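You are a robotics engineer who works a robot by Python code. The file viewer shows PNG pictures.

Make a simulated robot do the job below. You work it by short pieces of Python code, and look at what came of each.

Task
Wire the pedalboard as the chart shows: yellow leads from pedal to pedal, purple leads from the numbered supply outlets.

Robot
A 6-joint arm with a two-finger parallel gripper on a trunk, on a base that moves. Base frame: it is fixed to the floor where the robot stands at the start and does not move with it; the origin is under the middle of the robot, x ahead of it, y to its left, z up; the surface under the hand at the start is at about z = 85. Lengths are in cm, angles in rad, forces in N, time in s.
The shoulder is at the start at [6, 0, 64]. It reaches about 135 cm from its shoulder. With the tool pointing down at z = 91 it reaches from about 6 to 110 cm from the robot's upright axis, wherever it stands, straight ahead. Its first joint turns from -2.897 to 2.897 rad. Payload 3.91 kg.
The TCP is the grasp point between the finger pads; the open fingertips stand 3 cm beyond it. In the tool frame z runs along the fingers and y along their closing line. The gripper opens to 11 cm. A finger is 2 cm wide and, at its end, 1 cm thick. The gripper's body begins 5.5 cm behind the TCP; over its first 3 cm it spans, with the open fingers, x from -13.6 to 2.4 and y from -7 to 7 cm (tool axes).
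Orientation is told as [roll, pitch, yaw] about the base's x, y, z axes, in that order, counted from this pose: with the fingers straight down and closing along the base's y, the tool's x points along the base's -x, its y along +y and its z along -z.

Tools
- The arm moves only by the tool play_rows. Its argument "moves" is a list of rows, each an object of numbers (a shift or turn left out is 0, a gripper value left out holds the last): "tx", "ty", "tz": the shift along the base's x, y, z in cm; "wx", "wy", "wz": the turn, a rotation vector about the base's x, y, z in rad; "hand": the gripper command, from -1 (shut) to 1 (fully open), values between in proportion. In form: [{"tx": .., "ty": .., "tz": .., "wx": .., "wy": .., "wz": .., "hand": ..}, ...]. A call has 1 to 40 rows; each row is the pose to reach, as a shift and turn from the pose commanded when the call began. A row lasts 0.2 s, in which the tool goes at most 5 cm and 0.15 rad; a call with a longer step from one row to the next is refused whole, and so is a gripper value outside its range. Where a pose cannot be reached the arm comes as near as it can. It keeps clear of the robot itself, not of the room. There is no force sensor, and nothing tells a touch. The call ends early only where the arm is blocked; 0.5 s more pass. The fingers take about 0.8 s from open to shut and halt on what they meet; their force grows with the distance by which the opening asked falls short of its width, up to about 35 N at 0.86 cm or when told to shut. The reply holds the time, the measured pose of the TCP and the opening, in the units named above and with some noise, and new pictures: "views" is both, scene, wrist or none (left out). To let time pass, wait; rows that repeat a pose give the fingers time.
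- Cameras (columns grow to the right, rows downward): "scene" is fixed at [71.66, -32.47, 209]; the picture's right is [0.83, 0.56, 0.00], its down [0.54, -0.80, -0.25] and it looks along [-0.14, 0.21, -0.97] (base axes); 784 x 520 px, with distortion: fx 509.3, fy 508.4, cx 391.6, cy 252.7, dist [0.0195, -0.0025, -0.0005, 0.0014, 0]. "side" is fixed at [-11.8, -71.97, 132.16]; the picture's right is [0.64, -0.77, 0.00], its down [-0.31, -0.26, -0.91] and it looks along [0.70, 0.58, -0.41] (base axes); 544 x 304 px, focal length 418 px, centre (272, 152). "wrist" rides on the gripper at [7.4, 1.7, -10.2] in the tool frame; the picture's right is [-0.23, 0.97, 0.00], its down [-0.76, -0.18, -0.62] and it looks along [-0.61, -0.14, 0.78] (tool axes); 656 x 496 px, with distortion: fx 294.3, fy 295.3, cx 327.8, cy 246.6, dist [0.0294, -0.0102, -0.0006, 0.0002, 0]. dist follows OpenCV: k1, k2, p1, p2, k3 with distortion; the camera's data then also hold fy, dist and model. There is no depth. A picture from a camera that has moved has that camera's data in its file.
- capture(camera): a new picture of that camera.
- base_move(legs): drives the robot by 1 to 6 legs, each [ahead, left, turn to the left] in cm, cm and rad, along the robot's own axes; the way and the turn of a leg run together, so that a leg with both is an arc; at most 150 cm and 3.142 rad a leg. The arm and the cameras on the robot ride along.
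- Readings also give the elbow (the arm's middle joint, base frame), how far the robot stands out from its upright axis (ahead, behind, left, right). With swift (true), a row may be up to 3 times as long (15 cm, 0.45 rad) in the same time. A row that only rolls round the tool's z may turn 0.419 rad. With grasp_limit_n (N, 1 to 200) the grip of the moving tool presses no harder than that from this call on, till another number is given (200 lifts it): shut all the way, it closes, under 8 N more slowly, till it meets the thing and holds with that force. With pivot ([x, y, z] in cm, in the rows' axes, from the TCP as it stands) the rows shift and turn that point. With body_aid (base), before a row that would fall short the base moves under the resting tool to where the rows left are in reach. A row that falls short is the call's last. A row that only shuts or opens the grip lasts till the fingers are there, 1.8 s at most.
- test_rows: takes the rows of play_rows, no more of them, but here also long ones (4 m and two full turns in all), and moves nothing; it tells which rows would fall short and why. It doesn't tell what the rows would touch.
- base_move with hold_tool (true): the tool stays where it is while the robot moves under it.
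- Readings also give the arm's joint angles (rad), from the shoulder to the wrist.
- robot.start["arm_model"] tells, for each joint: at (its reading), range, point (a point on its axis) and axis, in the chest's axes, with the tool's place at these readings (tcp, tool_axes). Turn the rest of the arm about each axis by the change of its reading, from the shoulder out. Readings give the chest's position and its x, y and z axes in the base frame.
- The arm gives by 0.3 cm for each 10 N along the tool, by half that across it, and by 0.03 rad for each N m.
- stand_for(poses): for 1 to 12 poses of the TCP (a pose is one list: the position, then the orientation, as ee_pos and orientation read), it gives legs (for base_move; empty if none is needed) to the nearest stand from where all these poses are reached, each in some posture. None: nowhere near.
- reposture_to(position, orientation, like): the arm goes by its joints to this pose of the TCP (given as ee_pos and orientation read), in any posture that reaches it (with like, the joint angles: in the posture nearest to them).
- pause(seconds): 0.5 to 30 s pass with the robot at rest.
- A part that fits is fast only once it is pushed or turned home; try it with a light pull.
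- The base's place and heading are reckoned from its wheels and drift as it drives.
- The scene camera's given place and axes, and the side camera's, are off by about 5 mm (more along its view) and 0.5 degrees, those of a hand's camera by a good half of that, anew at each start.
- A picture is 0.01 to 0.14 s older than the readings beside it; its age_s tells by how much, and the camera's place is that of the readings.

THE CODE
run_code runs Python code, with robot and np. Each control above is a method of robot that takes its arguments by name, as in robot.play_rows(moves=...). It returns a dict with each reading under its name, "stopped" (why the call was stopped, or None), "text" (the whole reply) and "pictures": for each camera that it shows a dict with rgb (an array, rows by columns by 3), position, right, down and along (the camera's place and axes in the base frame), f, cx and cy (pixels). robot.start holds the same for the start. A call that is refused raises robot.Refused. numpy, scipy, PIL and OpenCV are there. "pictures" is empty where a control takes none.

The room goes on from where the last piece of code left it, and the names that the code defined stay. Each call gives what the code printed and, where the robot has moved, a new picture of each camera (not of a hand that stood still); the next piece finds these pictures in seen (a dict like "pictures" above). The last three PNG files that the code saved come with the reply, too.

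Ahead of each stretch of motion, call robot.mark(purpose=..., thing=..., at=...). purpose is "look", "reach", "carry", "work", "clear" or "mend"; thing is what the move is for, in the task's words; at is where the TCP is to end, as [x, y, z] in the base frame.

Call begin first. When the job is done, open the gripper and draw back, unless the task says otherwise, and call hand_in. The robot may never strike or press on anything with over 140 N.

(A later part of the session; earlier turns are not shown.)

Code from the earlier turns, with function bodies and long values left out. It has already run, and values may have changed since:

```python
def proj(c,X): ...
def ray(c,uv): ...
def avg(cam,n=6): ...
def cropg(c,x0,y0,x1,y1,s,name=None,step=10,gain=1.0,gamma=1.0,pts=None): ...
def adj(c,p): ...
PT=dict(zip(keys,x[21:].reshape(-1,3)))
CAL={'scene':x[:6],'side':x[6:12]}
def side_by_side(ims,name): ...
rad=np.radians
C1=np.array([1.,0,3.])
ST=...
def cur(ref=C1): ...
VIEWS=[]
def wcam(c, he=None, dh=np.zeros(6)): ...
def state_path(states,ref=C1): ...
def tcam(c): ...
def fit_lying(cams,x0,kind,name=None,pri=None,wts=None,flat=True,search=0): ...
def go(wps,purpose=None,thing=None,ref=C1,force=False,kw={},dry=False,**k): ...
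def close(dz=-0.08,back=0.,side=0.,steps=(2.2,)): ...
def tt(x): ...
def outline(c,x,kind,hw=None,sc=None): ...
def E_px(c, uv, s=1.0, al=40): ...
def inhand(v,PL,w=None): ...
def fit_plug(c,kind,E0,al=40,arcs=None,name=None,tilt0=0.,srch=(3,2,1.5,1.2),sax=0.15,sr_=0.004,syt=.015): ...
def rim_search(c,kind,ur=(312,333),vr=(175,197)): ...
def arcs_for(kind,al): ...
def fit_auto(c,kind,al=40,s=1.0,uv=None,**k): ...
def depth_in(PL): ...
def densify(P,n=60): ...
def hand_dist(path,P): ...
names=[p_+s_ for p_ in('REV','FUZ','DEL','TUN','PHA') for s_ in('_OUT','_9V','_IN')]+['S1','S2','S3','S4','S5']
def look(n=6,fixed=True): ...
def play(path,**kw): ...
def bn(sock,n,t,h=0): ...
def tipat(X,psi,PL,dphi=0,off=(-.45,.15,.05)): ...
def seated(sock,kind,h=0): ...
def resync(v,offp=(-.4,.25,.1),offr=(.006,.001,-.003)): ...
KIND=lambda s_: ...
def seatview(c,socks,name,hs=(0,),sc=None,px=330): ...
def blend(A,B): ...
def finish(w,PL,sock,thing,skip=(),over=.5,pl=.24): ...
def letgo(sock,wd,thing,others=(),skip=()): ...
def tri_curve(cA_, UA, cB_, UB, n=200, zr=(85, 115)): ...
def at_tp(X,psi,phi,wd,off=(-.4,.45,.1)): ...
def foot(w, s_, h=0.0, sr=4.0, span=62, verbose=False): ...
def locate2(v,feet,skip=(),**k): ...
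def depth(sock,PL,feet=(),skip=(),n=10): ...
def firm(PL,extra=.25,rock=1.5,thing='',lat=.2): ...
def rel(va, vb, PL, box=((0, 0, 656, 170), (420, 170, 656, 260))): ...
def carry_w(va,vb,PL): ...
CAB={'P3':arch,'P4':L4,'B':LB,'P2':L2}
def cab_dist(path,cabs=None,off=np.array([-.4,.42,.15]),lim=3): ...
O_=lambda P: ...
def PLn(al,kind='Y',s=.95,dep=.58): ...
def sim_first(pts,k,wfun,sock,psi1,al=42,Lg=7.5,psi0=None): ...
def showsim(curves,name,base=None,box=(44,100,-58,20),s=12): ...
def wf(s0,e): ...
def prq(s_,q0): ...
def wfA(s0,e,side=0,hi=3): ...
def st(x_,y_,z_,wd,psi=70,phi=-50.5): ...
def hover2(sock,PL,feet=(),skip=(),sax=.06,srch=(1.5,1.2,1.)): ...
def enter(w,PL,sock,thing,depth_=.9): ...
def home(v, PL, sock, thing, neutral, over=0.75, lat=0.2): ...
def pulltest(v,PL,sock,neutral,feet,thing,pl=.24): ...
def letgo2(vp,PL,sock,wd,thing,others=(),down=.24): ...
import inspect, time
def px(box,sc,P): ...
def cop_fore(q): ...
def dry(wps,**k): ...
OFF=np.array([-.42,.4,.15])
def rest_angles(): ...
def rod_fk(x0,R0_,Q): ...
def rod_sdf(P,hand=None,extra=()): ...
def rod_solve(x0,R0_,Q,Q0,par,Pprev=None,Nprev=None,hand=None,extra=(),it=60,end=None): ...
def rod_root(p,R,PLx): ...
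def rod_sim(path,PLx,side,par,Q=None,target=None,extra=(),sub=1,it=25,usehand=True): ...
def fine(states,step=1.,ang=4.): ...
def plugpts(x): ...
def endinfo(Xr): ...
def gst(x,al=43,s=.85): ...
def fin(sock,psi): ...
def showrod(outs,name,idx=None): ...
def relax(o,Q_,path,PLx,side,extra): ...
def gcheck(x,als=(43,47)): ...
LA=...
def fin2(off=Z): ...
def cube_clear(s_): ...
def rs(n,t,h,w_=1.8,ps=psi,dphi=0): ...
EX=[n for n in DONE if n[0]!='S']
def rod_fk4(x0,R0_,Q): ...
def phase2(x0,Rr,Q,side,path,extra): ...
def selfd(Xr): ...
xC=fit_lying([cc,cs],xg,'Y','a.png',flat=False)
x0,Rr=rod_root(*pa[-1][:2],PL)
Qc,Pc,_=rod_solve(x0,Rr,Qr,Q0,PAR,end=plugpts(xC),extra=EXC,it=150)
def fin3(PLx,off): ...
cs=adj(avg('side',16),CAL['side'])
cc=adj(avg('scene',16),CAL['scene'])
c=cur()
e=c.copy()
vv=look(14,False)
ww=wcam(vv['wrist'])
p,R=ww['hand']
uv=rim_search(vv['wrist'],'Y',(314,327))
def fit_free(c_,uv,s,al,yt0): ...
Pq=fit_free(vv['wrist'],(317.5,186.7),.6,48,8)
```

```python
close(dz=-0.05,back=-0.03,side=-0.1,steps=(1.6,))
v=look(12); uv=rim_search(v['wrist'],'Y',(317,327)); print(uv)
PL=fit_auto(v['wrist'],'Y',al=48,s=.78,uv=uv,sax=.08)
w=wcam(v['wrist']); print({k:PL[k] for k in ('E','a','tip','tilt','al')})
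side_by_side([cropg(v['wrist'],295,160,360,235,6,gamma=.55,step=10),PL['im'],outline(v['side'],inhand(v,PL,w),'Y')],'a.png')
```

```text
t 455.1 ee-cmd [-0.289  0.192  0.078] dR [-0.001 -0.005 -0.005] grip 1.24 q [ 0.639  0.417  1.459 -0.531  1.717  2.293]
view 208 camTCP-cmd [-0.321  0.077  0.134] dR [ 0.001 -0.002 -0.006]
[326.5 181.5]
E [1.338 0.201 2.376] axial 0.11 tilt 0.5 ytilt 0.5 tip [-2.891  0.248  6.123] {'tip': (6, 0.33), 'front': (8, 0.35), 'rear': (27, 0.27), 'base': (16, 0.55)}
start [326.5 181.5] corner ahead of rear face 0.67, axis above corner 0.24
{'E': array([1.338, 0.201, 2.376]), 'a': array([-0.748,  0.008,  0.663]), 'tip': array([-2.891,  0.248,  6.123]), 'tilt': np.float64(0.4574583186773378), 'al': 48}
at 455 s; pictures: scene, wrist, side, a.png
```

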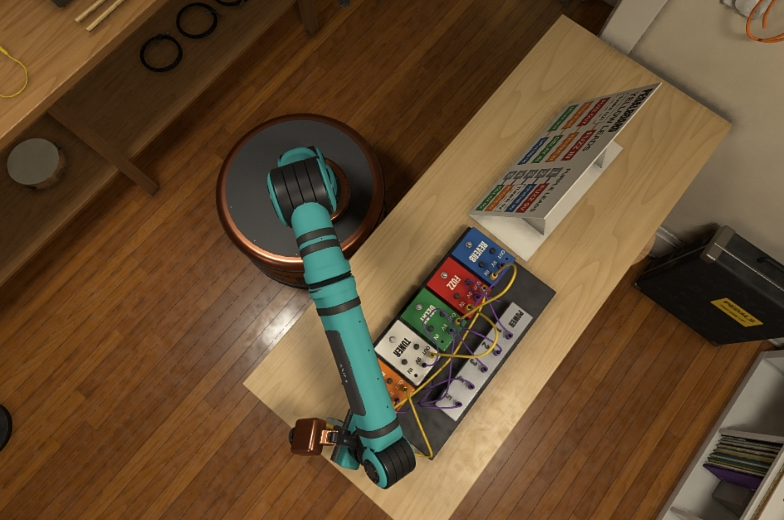

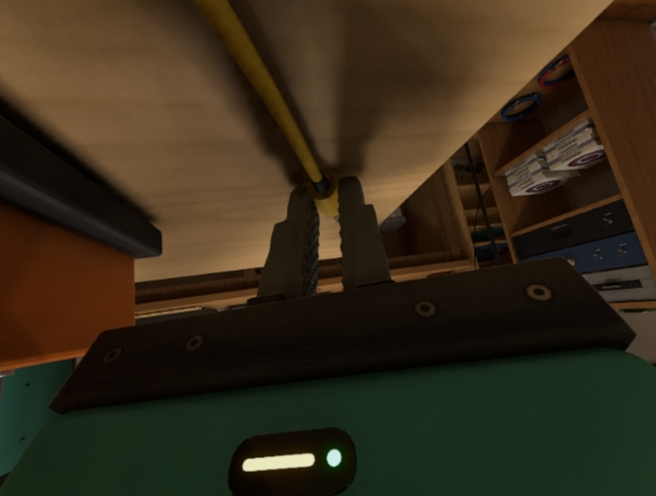

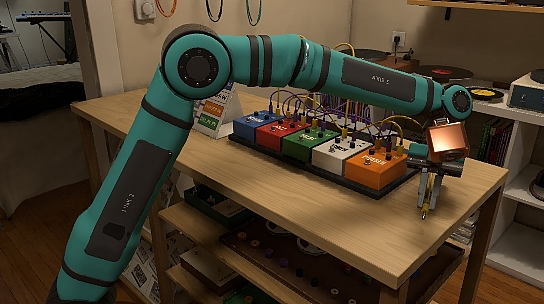

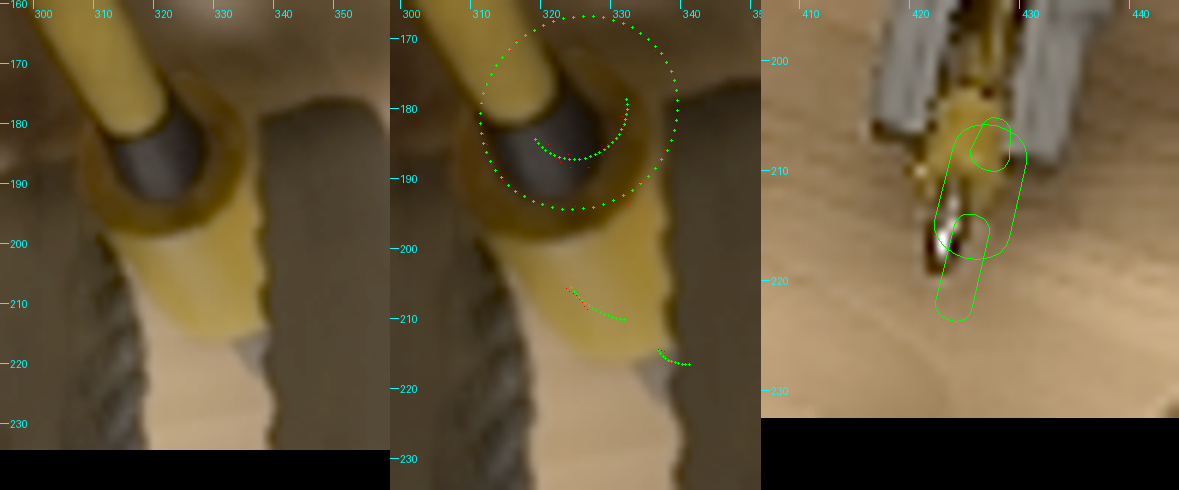

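```python
PL=fit_auto(v['wrist'],'Y',al=50,s=.78,uv=(321.7,185.2),sax=.08); print({k:PL[k] for k in ('E','a','tip','tilt','al')})
side_by_side([PL['im'],outline(v['side'],inhand(v,PL,w),'Y')],'a.png')
b1,b2=(405,295),(290,90)
L5=tri_curve(cc,px(b1,8,[(152,560),(205,565),(245,535),(263,470),(252,410),(200,340),(155,270),(145,225),(172,180),(215,130),(255,110),(305,140),(360,205),(428,312),(545,472),(648,580)]),cs,px((290-72,90),10,[(1372,380),(1372,330),(1350,275),(1280,243),(1180,222),(1080,220),(1010,208),(955,192),(910,205),(890,240),(905,262),(965,268),(1020,257),(1090,225),(1170,190),(1265,138),(1335,112),(1360,135),(1360,215)]))
print(L5[::2].round(1)); CAB['P5']=L5; CAB.pop('C',None)
sock='DEL_IN'; psi=-184; offt=np.array([-.42,.42,.2]); c=cur()
W=[np.r_[c[:3]+[-.5,-.3,3.],-166,-35,0],
   np.r_[62,-46.5,96,-172,2,0],
   np.r_[63,-35,102,-180,26,0],
   tipat(bn(sock,-8.5,2.5,8.6),psi,PL,-8,off=offt),
   tipat(bn(sock,-3.6,-.2,7.6),psi,PL,-1,off=offt),
   tipat(bn(sock,-1.0,-.25,4.),psi,PL,0,off=offt),
   tipat(bn(sock,0,0,.65),psi,PL,0,off=offt)]
path=dry(W,vmax=3.)
for p,R,s in path:
    seg=p+offt+np.linspace(PL['tip'],PL['E'],12)@R.T
    print((p+R@PL['tip']+offt).round(1), s[3:5].round(0),'plug-P5 %.1f'%np.linalg.norm(seg[:,None]-densify(L5,150)[None],axis=2).min())
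S_=[np.r_[s_[:3]+OFF,s_[3:]] for s_ in [c]+W+[tipat(bn(sock,0,0,-2.95),psi,PL,0,off=offt)]]; S_[0][3]=-156.5; pb=fine(S_)
o2,Q2=phase2(x0,Rr,Qc,1,pb,EX+[densify(LA,60)])
print([(float(round(selfd(o2[i]),1)),float(hand_dist([pb[i]],densify(o2[i][:-5],100))[0][:3].min().round(1))) for i in range(0,len(o2),3)]); print(o2[-1][::2].round(1).tolist())
```

```text
E [ 1.288 -0.003  2.095] axial -0.02 tilt -0.0 ytilt 0.8 tip [-3.04   0.077  5.727] {'tip': (9, 0.05), 'front': (13, 0.25), 'rear': (48, 0.2), 'base': (27, 0.29)}
start (321.7, 185.2) corner ahead of rear face 0.80, axis above corner 0.51
{'E': array([ 1.288, -0.003,  2.095]), 'a': array([-0.766,  0.014,  0.643]), 'tip': array([-3.04 ,  0.077,  5.727]), 'tilt': np.float64(-0.004949603280101173), 'al': 50}
[[ 76.  -25.5  95.1]
 [ 77.2 -24.6  96.2]
 [ 77.2 -23.1  97.3]
 [ 76.3 -21.6  97.8]
 [ 74.7 -20.6  98.3]
 [ 72.9 -20.1  98.7]
 [ 71.2 -19.3  99.1]
 [ 70.4 -17.6  99.3]
 [ 70.6 -15.8  99. ]
 [ 71.1 -14.4  97.8]
 [ 72.4 -13.8  96.6]
 [ 74.1 -14.   95.8]
 [ 75.9 -14.6  95.7]
 [ 77.6 -15.5  96.1]
 [ 79.2 -16.3  96.6]
 [ 80.9 -17.   97.1]
 [ 82.6 -17.7  97.8]
 [ 84.3 -18.2  98.2]
 [ 86.2 -18.6  97.9]
 [ 87.1 -18.5  96.3]]
rows 22 ikerr 0.00 margin [2.024 1.235 0.552 2.24  0.286 0.525] qend [ 0.447 -0.138  2.014  0.623  0.514  2.329]
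{'body-pedals': (1.6, 0), 'body-knobs': (2.4, 0), 'body-plugs': (1.7, 0), 'finger-table': (0.9, 0), 'finger-plugs': (1.0, 21)}
cop-fore 5.1 {'P3-fing': (2.9, 19), 'B-body': (2.1, 0), 'P2-fing': (0.3, 21), 'P5-body': (2.0, 21), 'P5-copper': (2.5, 21), 'P5-fing': (-0.5, 21), 'A-fing': (2.1, 21)}
[ 60.8 -50.1  86.7] [-166.  -38.] plug-P5 26.4
[ 60.3 -50.2  88.6] [-166.  -34.] plug-P5 26.1
[ 59.5 -49.9  90.1] [-167.  -27.] plug-P5 25.9
[ 58.7 -49.4  91. ] [-168.  -19.] plug-P5 25.8
[ 58.  -48.6  91.7] [-169.  -12.] plug-P5 25.7
[ 57.7 -47.7  92.5] [-171.   -4.] plug-P5 25.4
[ 57.7 -46.5  93.5] [-172.    3.] plug-P5 24.9
[ 58.2 -44.1  94.8] [-174.   10.] plug-P5 23.4
[ 58.7 -41.3  96. ] [-176.   16.] plug-P5 21.7
[ 59.3 -38.5  96.9] [-178.   20.] plug-P5 20.1
[ 59.9 -35.7  97.7] [-180.   24.] plug-P5 18.6
[ 60.7 -32.8  98.4] [-181.   28.] plug-P5 16.5
[ 61.6 -30.   99. ] [-182.   31.] plug-P5 14.0
[ 62.8 -27.3  99.5] [-183.   34.] plug-P5 11.4
[ 64.3 -24.7  99.9] [-183.   36.] plug-P5 8.7
[ 66.1 -22.1 100.2] [-184.   39.] plug-P5 5.8
[ 68.5 -20.  100.2] [-184.   43.] plug-P5 2.7
[ 71.4 -18.5  99.7] [-184.   48.] plug-P5 0.8
[ 74.  -18.2  98.2] [-184.   50.] plug-P5 2.1
[ 75.4 -18.4  95.7] [-184.   50.] plug-P5 2.4
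[ 76.2 -18.6  93.4] [-184.   50.] plug-P5 2.5
[ 76.4 -18.7  92.3] [-184.   50.] plug-P5 2.5
[(6.5, -0.0), (6.4, 1.6), (6.3, 3.7), (6.2, 5.2), (6.1, 5.5), (6.0, 5.7), (5.9, 5.8), (5.8, 5.9), (5.7, 6.0), (5.7, 6.2), (5.6, 6.3), (5.5, 6.4), (5.4, 6.4), (5.2, 6.4), (5.1, 6.2), (3.2, 5.4), (5.3, 4.3), (5.2, 3.0), (4.4, 2.5), (3.4, 3.1)]
[[75.3, -32.4, 95.2], [74.6, -31.0, 98.9], [73.2, -28.4, 101.7], [71.2, -25.6, 103.9], [68.9, -23.5, 106.5], [66.9, -23.6, 109.9], [68.3, -26.7, 111.2], [71.1, -26.9, 108.4], [72.8, -25.0, 105.3], [73.8, -22.5, 102.3], [74.7, -20.1, 99.0], [75.7, -18.8, 95.3], [76.6, -18.7, 92.0]]
at 455 s; pictures: a.png
```

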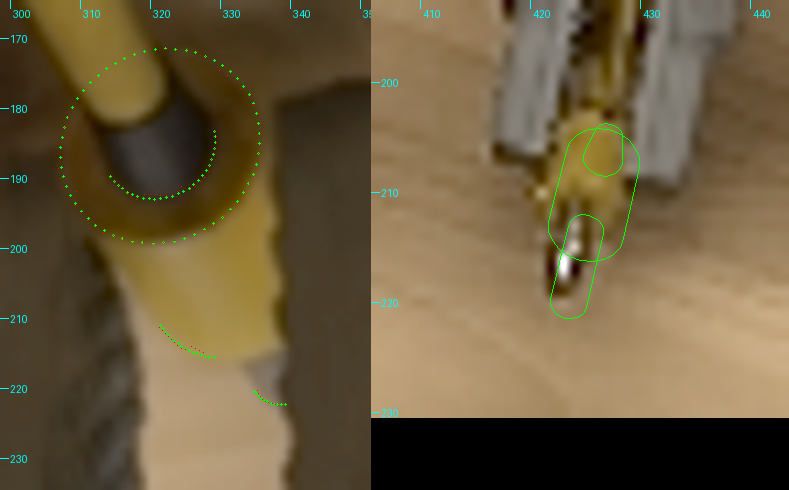

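```python
thing='yellow lead PHASER OUT to DELAY IN'
W[3]=tipat(bn(sock,-8.5,2.5,9.1),psi,PL,-8,off=offt); W[4]=tipat(bn(sock,-3.4,-.2,8.3),psi,PL,-1,off=offt); W[5]=tipat(bn(sock,-1.0,-.25,3.6),psi,PL,0,off=offt)
r=go(W[:6],'carry',thing,vmax=3.); print('short' in r['text'])
v=look(10); w=wcam(v['wrist'])
cropg(v['wrist'],130,0,560,330,3,'a.png',gamma=.7,step=20,pts=proj(w,[PT[n] for n in names]))
cropg(v['side'],240,10,440,190,6,'b.png',gamma=.8,step=0)
cropg(v['scene'],360,260,520,420,6,'c.png',gamma=.8,step=0)
```

```text
rows 21 ikerr 0.00 margin [2.023 1.236 0.581 2.291 0.286 0.519] qend [ 0.45  -0.165  1.984  0.572  0.563  2.387]
{'body-pedals': (1.6, 0), 'body-knobs': (2.4, 0), 'body-plugs': (1.7, 0), 'finger-table': (1.0, 0)}
t 459.9 ee-cmd [-0.457  0.161  0.111] dR [ 0.001  0.    -0.005] grip 1.22 q [ 0.45  -0.18   1.993  0.564  0.565  2.398]
False
view 209 camTCP-cmd [-0.593  0.222  0.184] dR [ 0.002  0.001 -0.002]
at 460 s; pictures: scene, wrist, side, a.png, b.png, c.png
```

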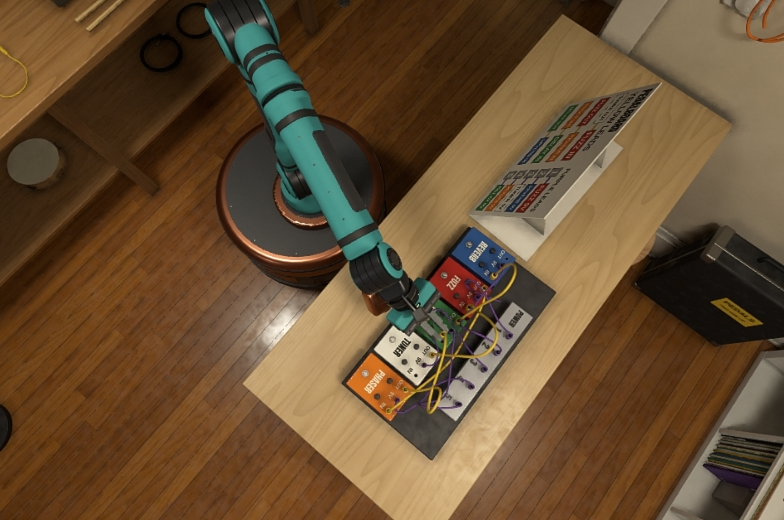

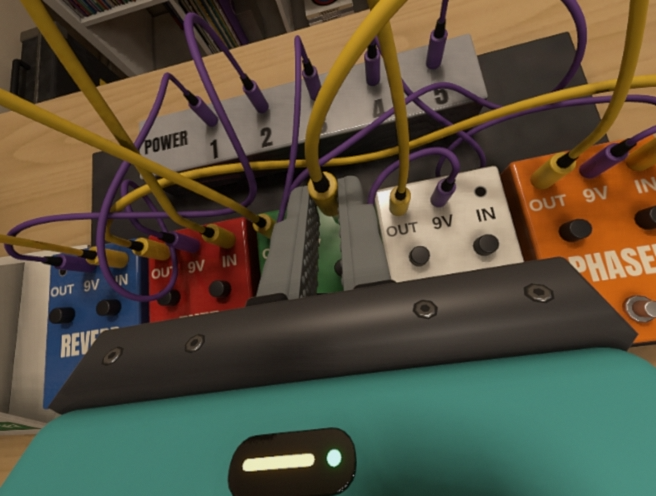

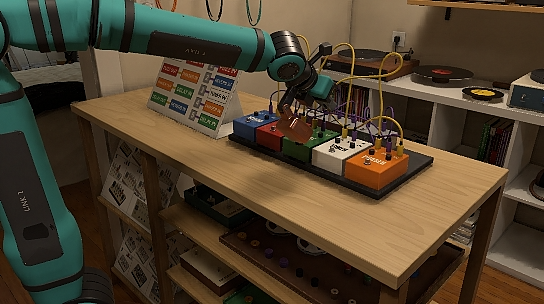

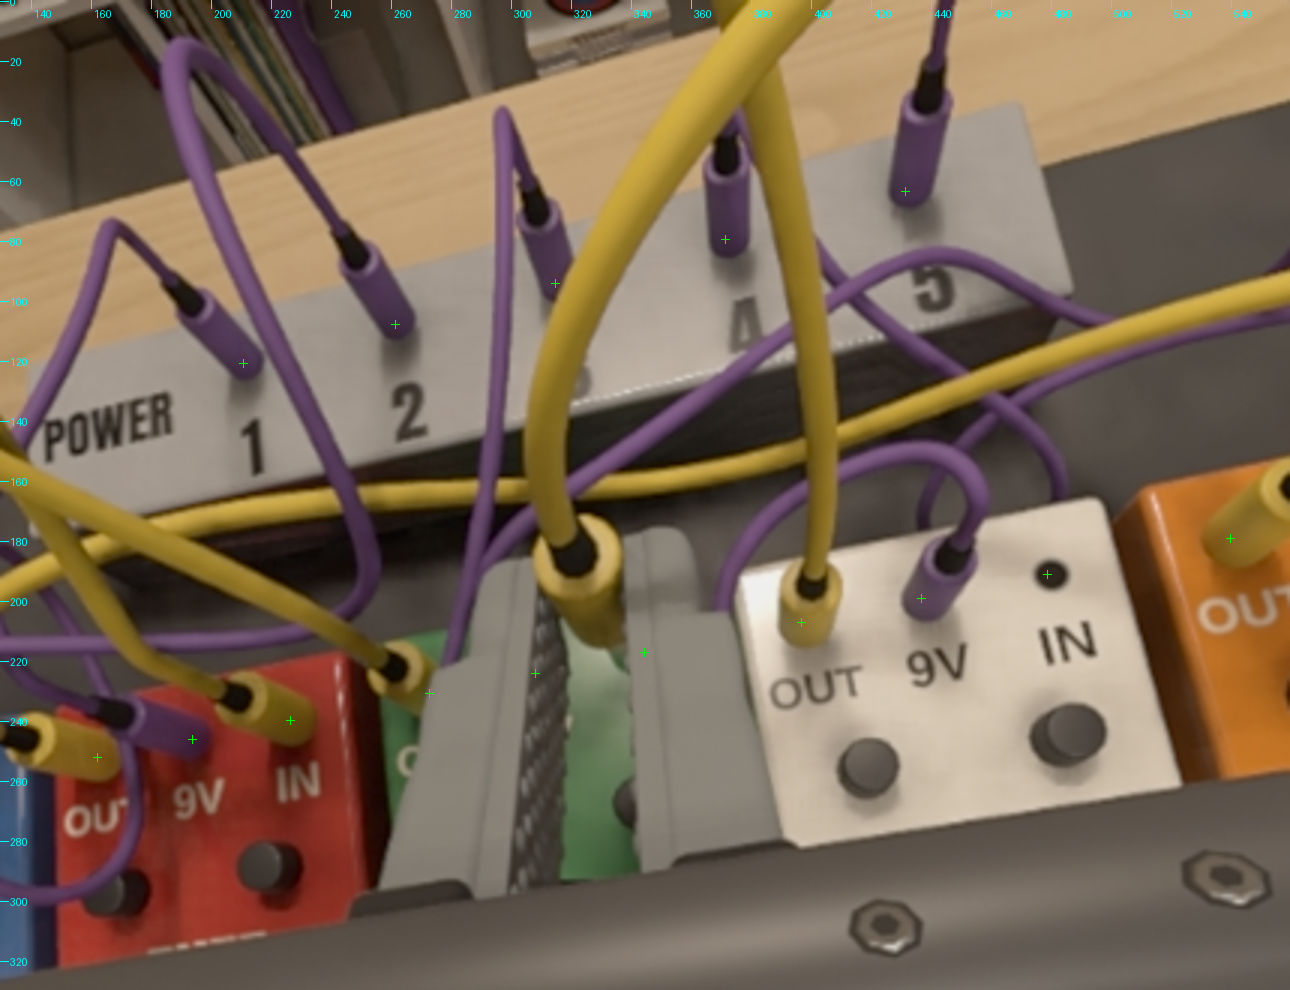

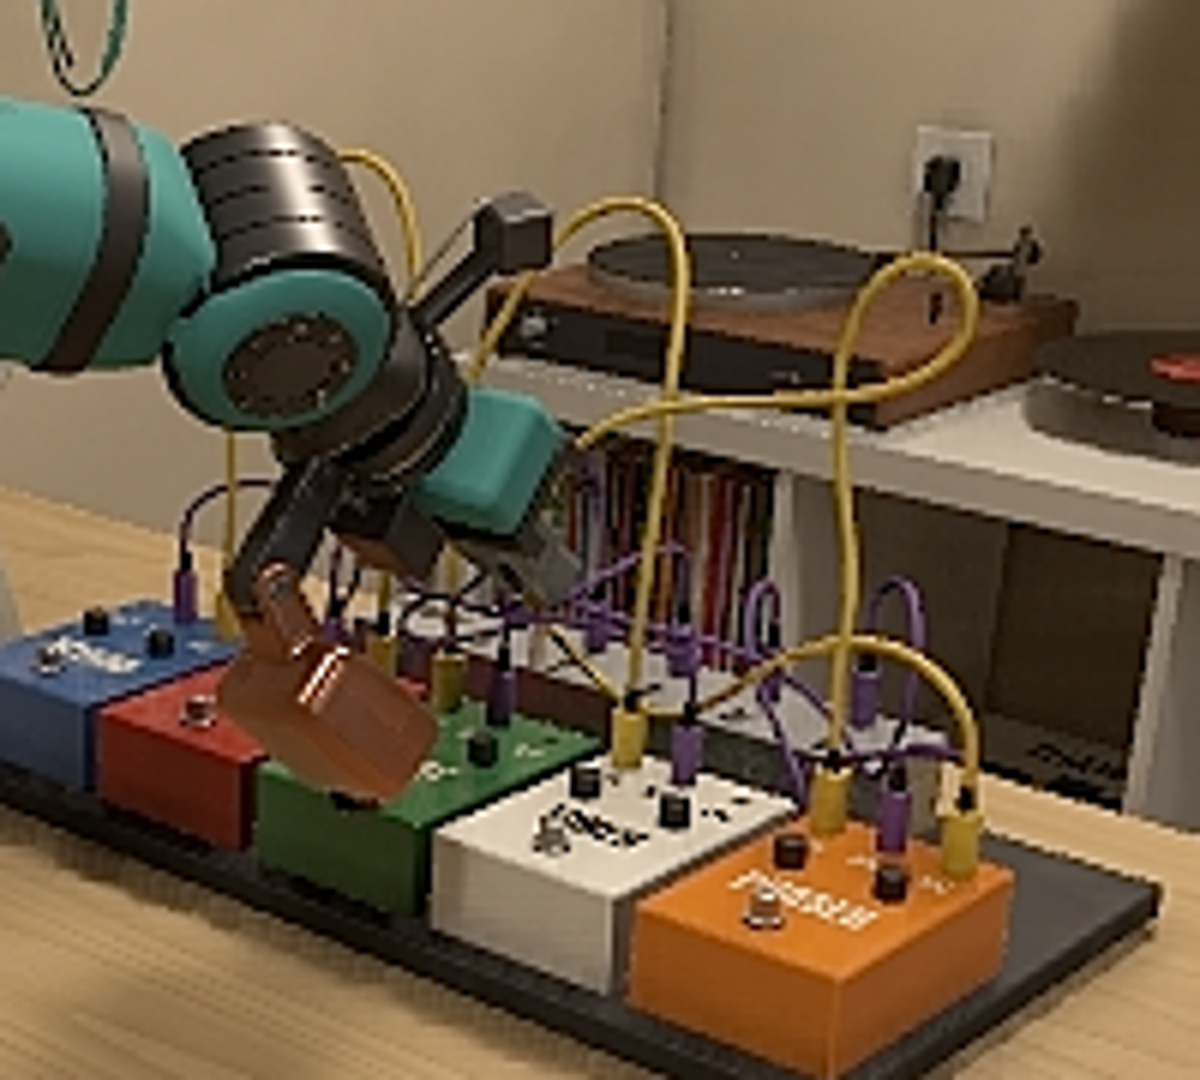

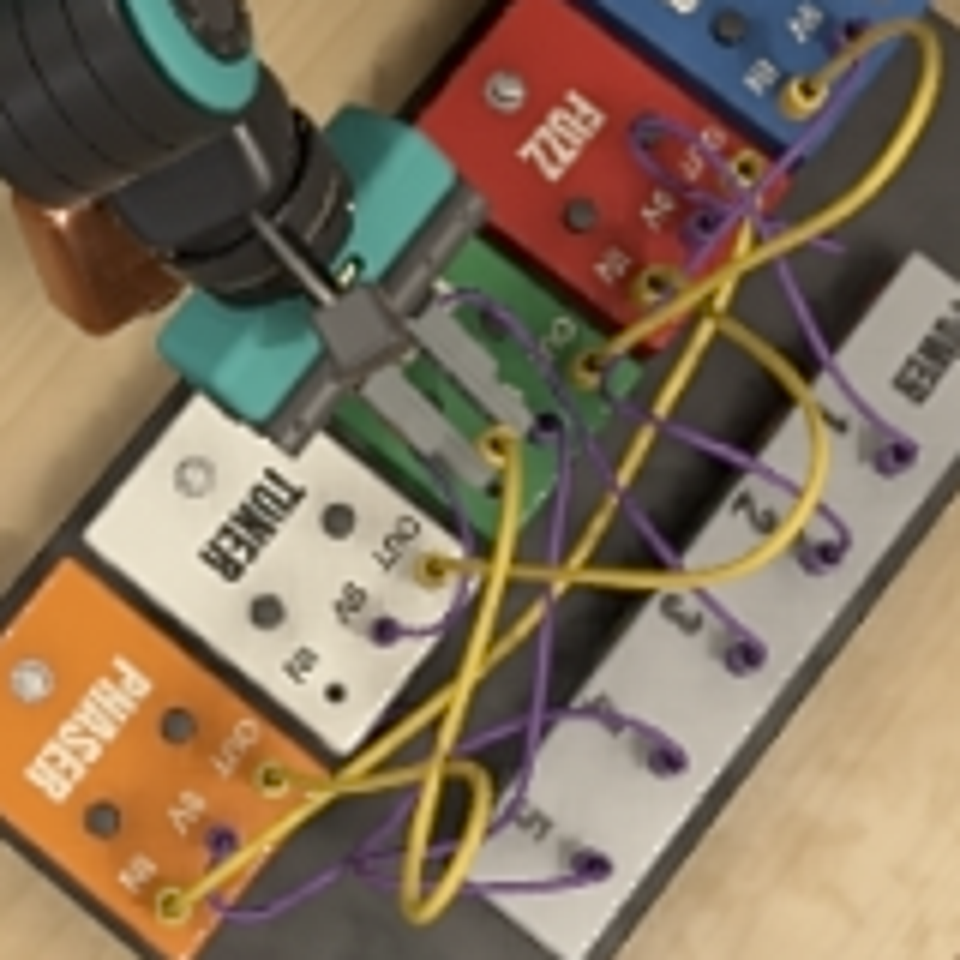

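```python
FEET=['TUN_OUT','TUN_9V','PHA_OUT','FUZ_IN']
w,f=locate2(v,FEET,skip=['DEL_IN'],sp=.2)
P2=fit_auto(v['wrist'],'Y',al=PL['al'],s=.8,uv=proj(tcam(v['wrist']),PL['E']),tilt0=PL['tilt'],sax=.06); PL=blend(P2,PL)
p,R=w['hand']; o_=p+R@PL['tip']-(ST['p']+ST['R']@PL['tip']); print('offt',o_,'axis',R@PL['a']); offt=(o_+offt)/2
go([tipat(bn(sock,0,0,.6),psi,PL,0,off=offt)],'carry',thing,vmax=1.6)
v,w,P2=hover2(sock,PL,FEET)
```

```text
TUN_OUT offset [0.11 0.13] n 44 inl 43
TUN_9V offset [0.06 0.26] n 45 inl 45
PHA_OUT offset [-0.83  0.53] n 45 inl 31
FUZ_IN offset [ 0.89 -0.08] n 44 inl 37
dh [ 0.03   0.12   0.094 -0.001 -0.     0.   ] {'TUN_IN': [-0.3, 0.3], 'TUN_OUT': [0.1, 0.0], 'TUN_9V': [-0.1, -0.1], 'PHA_OUT': [0.2, -0.1], 'FUZ_IN': [0.0, -0.0]}
E [1.331 0.024 2.022] axial -0.08 tilt 0.2 ytilt 0.3 tip [-3.011  0.051  5.637] {'tip': (9, 0.19), 'front': (16, 0.11), 'rear': (55, 0.2), 'base': (27, 0.11)}
start [321.138 185.022] corner ahead of rear face 0.88, axis above corner 0.54
offt [-0.571  0.341  0.275] axis [-0.004 -0.009 -1.   ]
rows 4 ikerr 0.00 margin [2.413 1.306 0.55  2.235 1.453 0.624] qend [ 0.446 -0.136  2.016  0.627  0.51   2.325]
{'finger-plugs': (0.9, 3), 'copper-pedals': (2.4, 3)}
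t 461.2 ee-cmd [-0.373  0.221  0.183] dR [ 0.002  0.002 -0.005] grip 1.22 q [ 0.445 -0.15   2.023  0.614  0.513  2.34 ]
view 210 camTCP-cmd [-0.513  0.145  0.093] dR [ 0.004  0.005 -0.001]
TUN_OUT offset [0.67 0.14] n 45 inl 43
TUN_9V offset [0.37 0.18] n 45 inl 44
PHA_OUT offset [-1.31  0.82] n 44 inl 30
FUZ_IN offset [ 2.46 -0.31] n 45 inl 38
dh [ 0.107  0.19   0.187 -0.001 -0.     0.   ] {'TUN_IN': [-0.3, 0.4], 'TUN_OUT': [0.1, -0.0], 'TUN_9V': [-0.1, 0.0], 'PHA_OUT': [0.1, -0.2], 'FUZ_IN': [-0.0, -0.0]}
E [1.338 0.027 2.003] axial -0.06 tilt -0.1 ytilt 0.1 tip [-2.982  0.033  5.644] {'tip': (10, 0.25), 'front': (16, 0.03), 'rear': (55, 0.11), 'base': (27, 0.12)}
start [321.305 184.9  ] corner ahead of rear face 0.90, axis above corner 0.54
tip-socket [ 0.06  -0.034  0.631] axis [-0.006 -0.007 -1.   ] hand-cmd at tip [-0.435  0.347  0.268]
tip-socket [ 0.061 -0.003  0.688] axis [-0.001  0.001 -1.   ] hand-cmd at tip [-0.435  0.347  0.268]
at 461 s; pictures: scene, wrist, side, a.png
```

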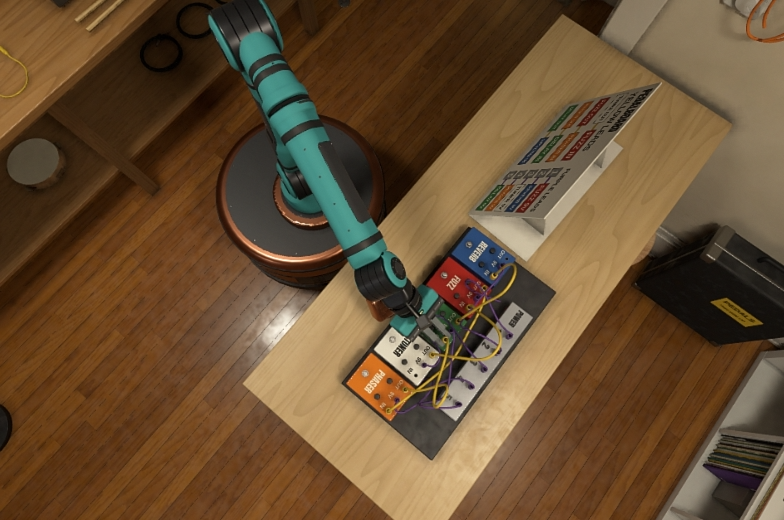

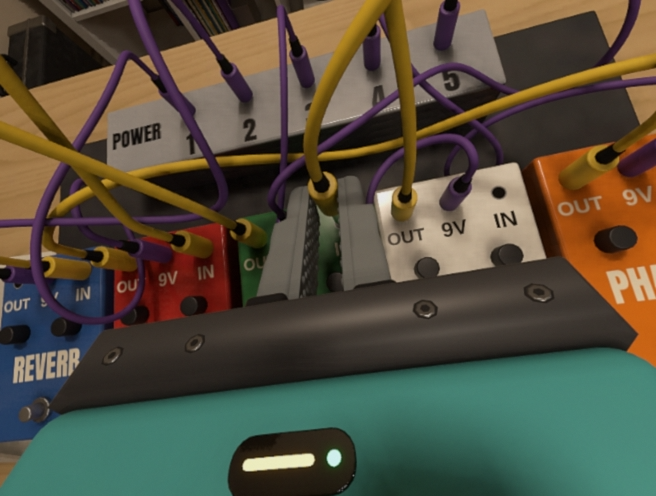

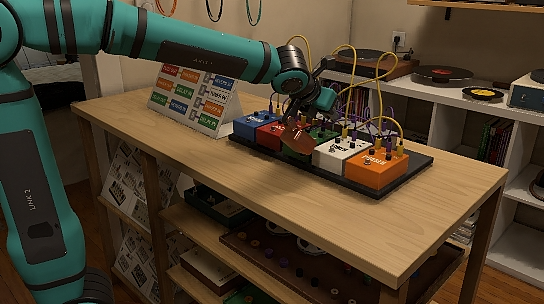

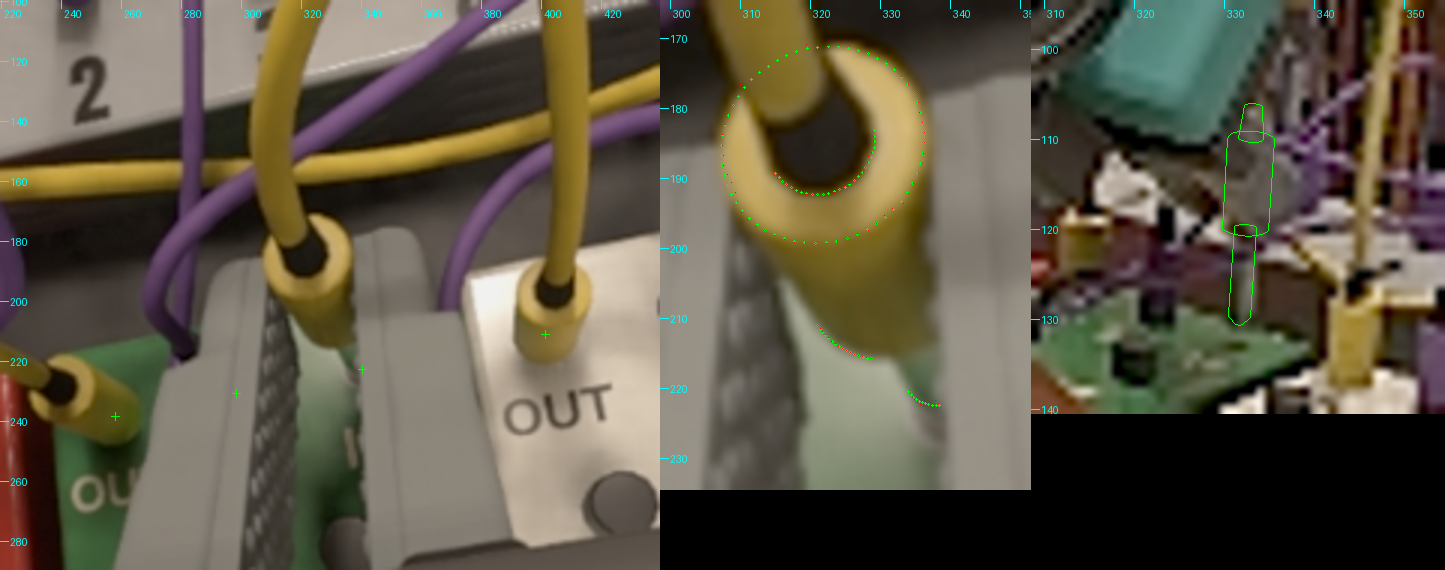

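```python
PL=blend(P2,PL); neutral=enter(w,PL,sock,thing); print('neutral',neutral)
v=depth(sock,PL,FEET)
side_by_side([cropg(v['wrist'],220,100,440,310,3,gamma=.7,step=20),v['P']['im'],cropg(v['side'],300,95,360,150,9,gamma=.7,step=0)],'a.png')
```

```text
t 462.3 ee-cmd [-0.244  0.171  0.07 ] dR [-0.002  0.005 -0.006] grip 1.22 q [ 0.443 -0.145  2.047  0.644  0.485  2.306]
neutral [-0.435  0.347  0.268]
view 211 camTCP-cmd [-0.362 -0.049  0.188] dR [ 0.001  0.004 -0.005]
n 5 face [0.03 0.04 2.12] refit rear 4.89 axis [ 0.003 -0.007] low 2.42 hand-cmd [-0.39  0.37  0.34]
at 462 s; pictures: scene, wrist, side, a.png
```

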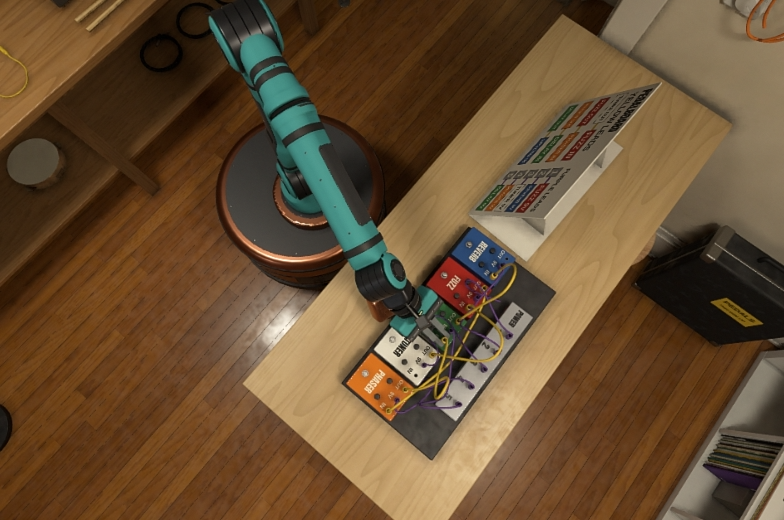

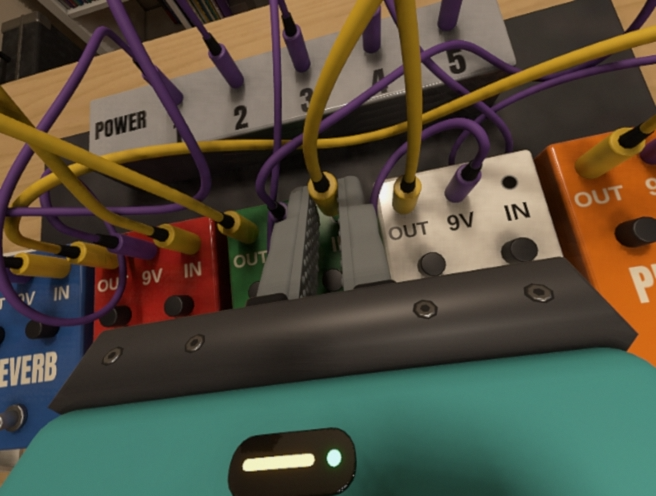

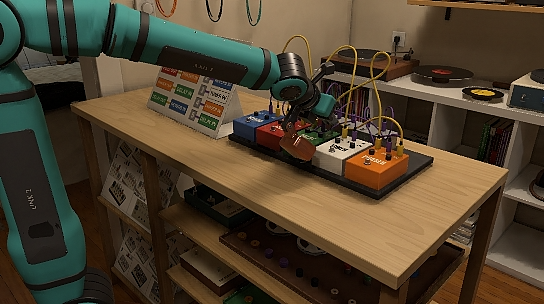

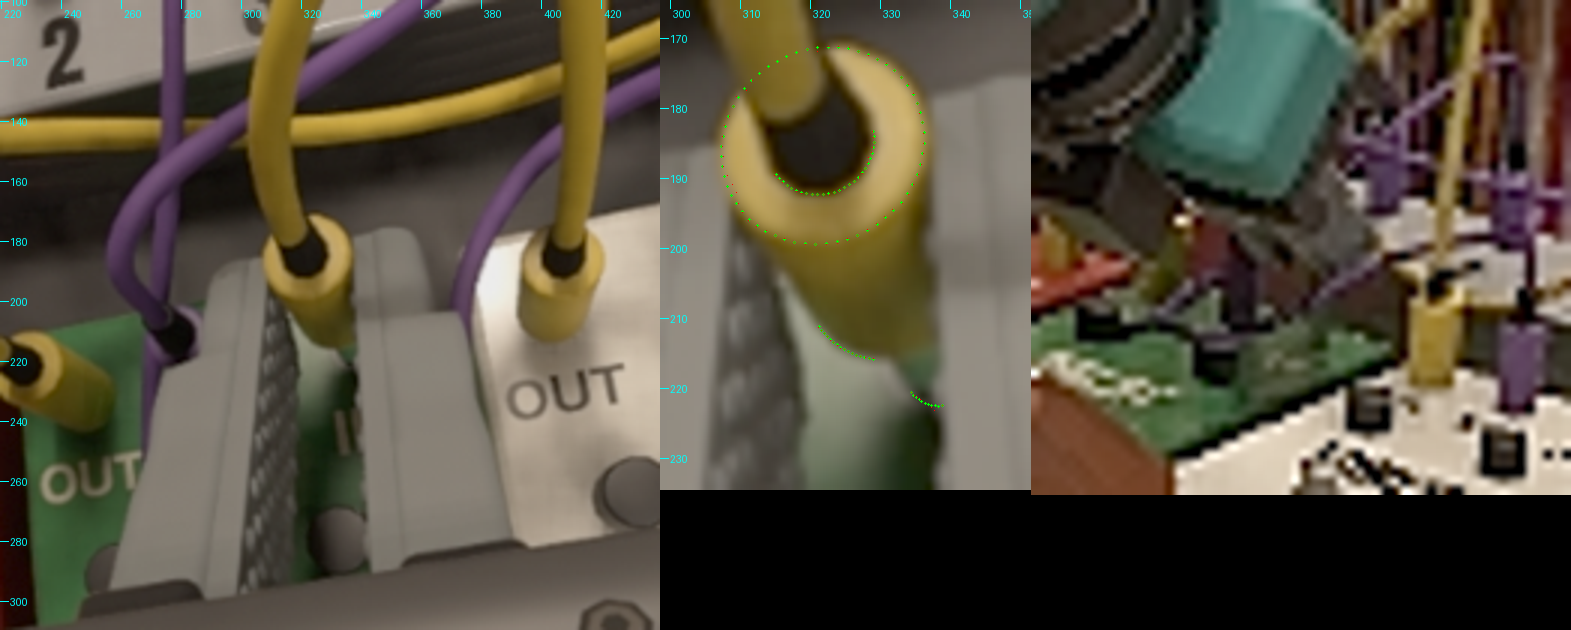

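```python
neutral[2]=(neutral[2]+v['hc'][2])/2
home(v,PL,sock,thing,neutral); v=depth(sock,PL,FEET)
side_by_side([cropg(v['wrist'],220,100,440,310,3,gamma=.7,step=20),v['P']['im'],cropg(v['side'],300,95,360,150,9,gamma=.7,step=0)],'a.png')
```

```text
{'copper-pedals': (1.4, 0), 'finger-pedals': (0.1, 0), 'finger-knobs': (0.6, 0), 'finger-plugs': (0.6, 0)}
t 463.9 ee-cmd [-0.604  0.202  0.916] dR [-0.001 -0.016 -0.004] grip 1.22 q [ 0.447 -0.136  2.087  0.744  0.438  2.203]
view 212 camTCP-cmd [-0.708  0.242  0.957] dR [ 0.001 -0.015 -0.005]
n 5 face [-0.02  0.03  0.08] refit rear 2.83 axis [0.02  0.012] low 0.36 hand-cmd [-0.59  0.37  1.13]
at 464 s; pictures: scene, wrist, side, a.png
```

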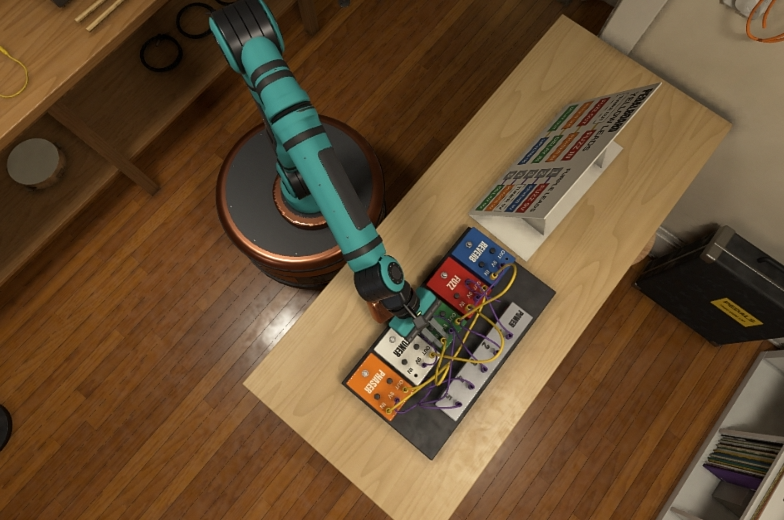

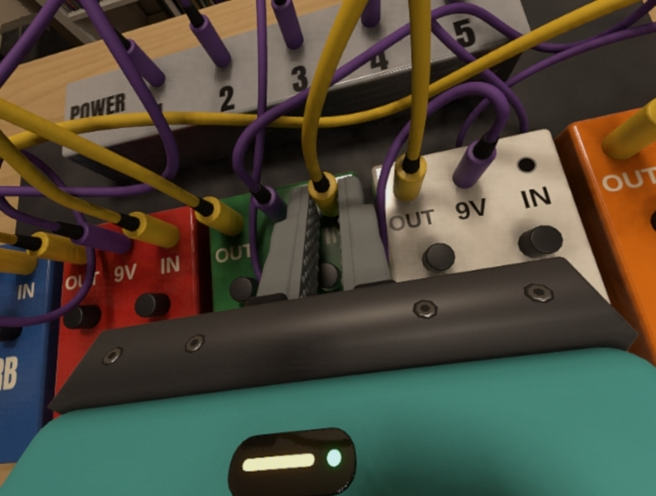

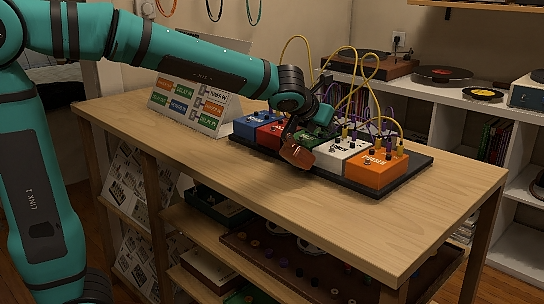

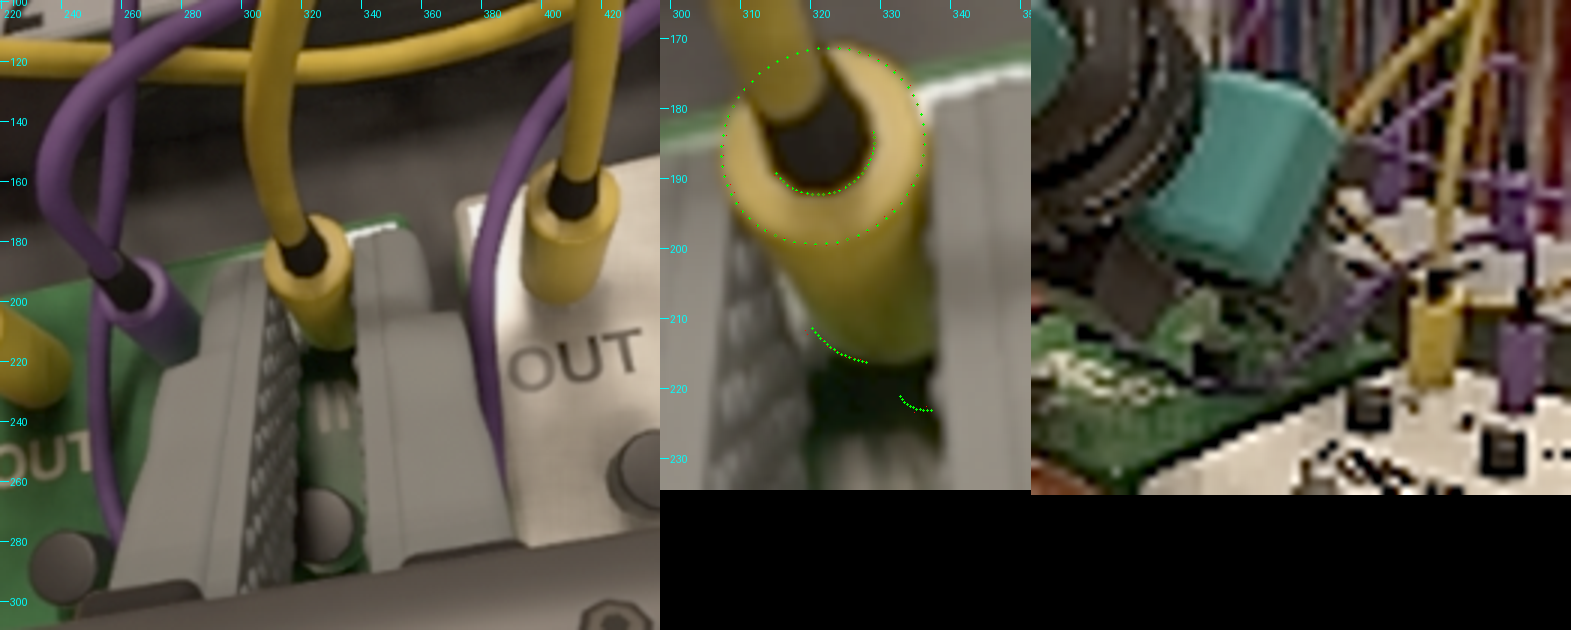

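```python
v,rise=pulltest(v,PL,sock,neutral,FEET,thing)
if rise<.05:
    vp=v; v,w=letgo2(v,PL,sock,1.62,thing,['DEL_9V','DEL_OUT','TUN_OUT','TUN_9V','PHA_OUT','FUZ_IN','FUZ_9V'])
    cropg(v['wrist'],200,100,460,310,4,'b.png',gamma=.7,step=20)
```

```text
t 464.4 ee-cmd [-0.279  0.219 -0.103] dR [-0.001  0.003 -0.004] grip 1.22 q [ 0.445 -0.138  2.079  0.695  0.454  2.25 ]
view 213 camTCP-cmd [-0.415  0.132 -0.059] dR [-0.001  0.005 -0.003]
n 5 face [-0.    0.03  0.09] refit rear 2.84 axis [-0.001  0.009] low 0.39 hand-cmd [-0.39  0.35  0.08]
moved [0.018 0.    0.01 ] turned [-0.     0.019  0.   ] pts 73 med err 0.06
pull 0.23 rise 0.010
t 465.4 ee-cmd [-0.268  0.269  0.147] dR [ 0.004 -0.002 -0.007] grip 1.6 q [ 0.445 -0.138  2.08   0.714  0.454  2.234]
view 214 camTCP-cmd [-0.348  0.179  0.189] dR [ 0.004 -0.002 -0.002]
moved [ 0.014  0.108 -0.013] turned [ 0.005 -0.006  0.001] pts 73 med err 0.06
at 465 s; pictures: scene, wrist, side, a.png, b.png
```

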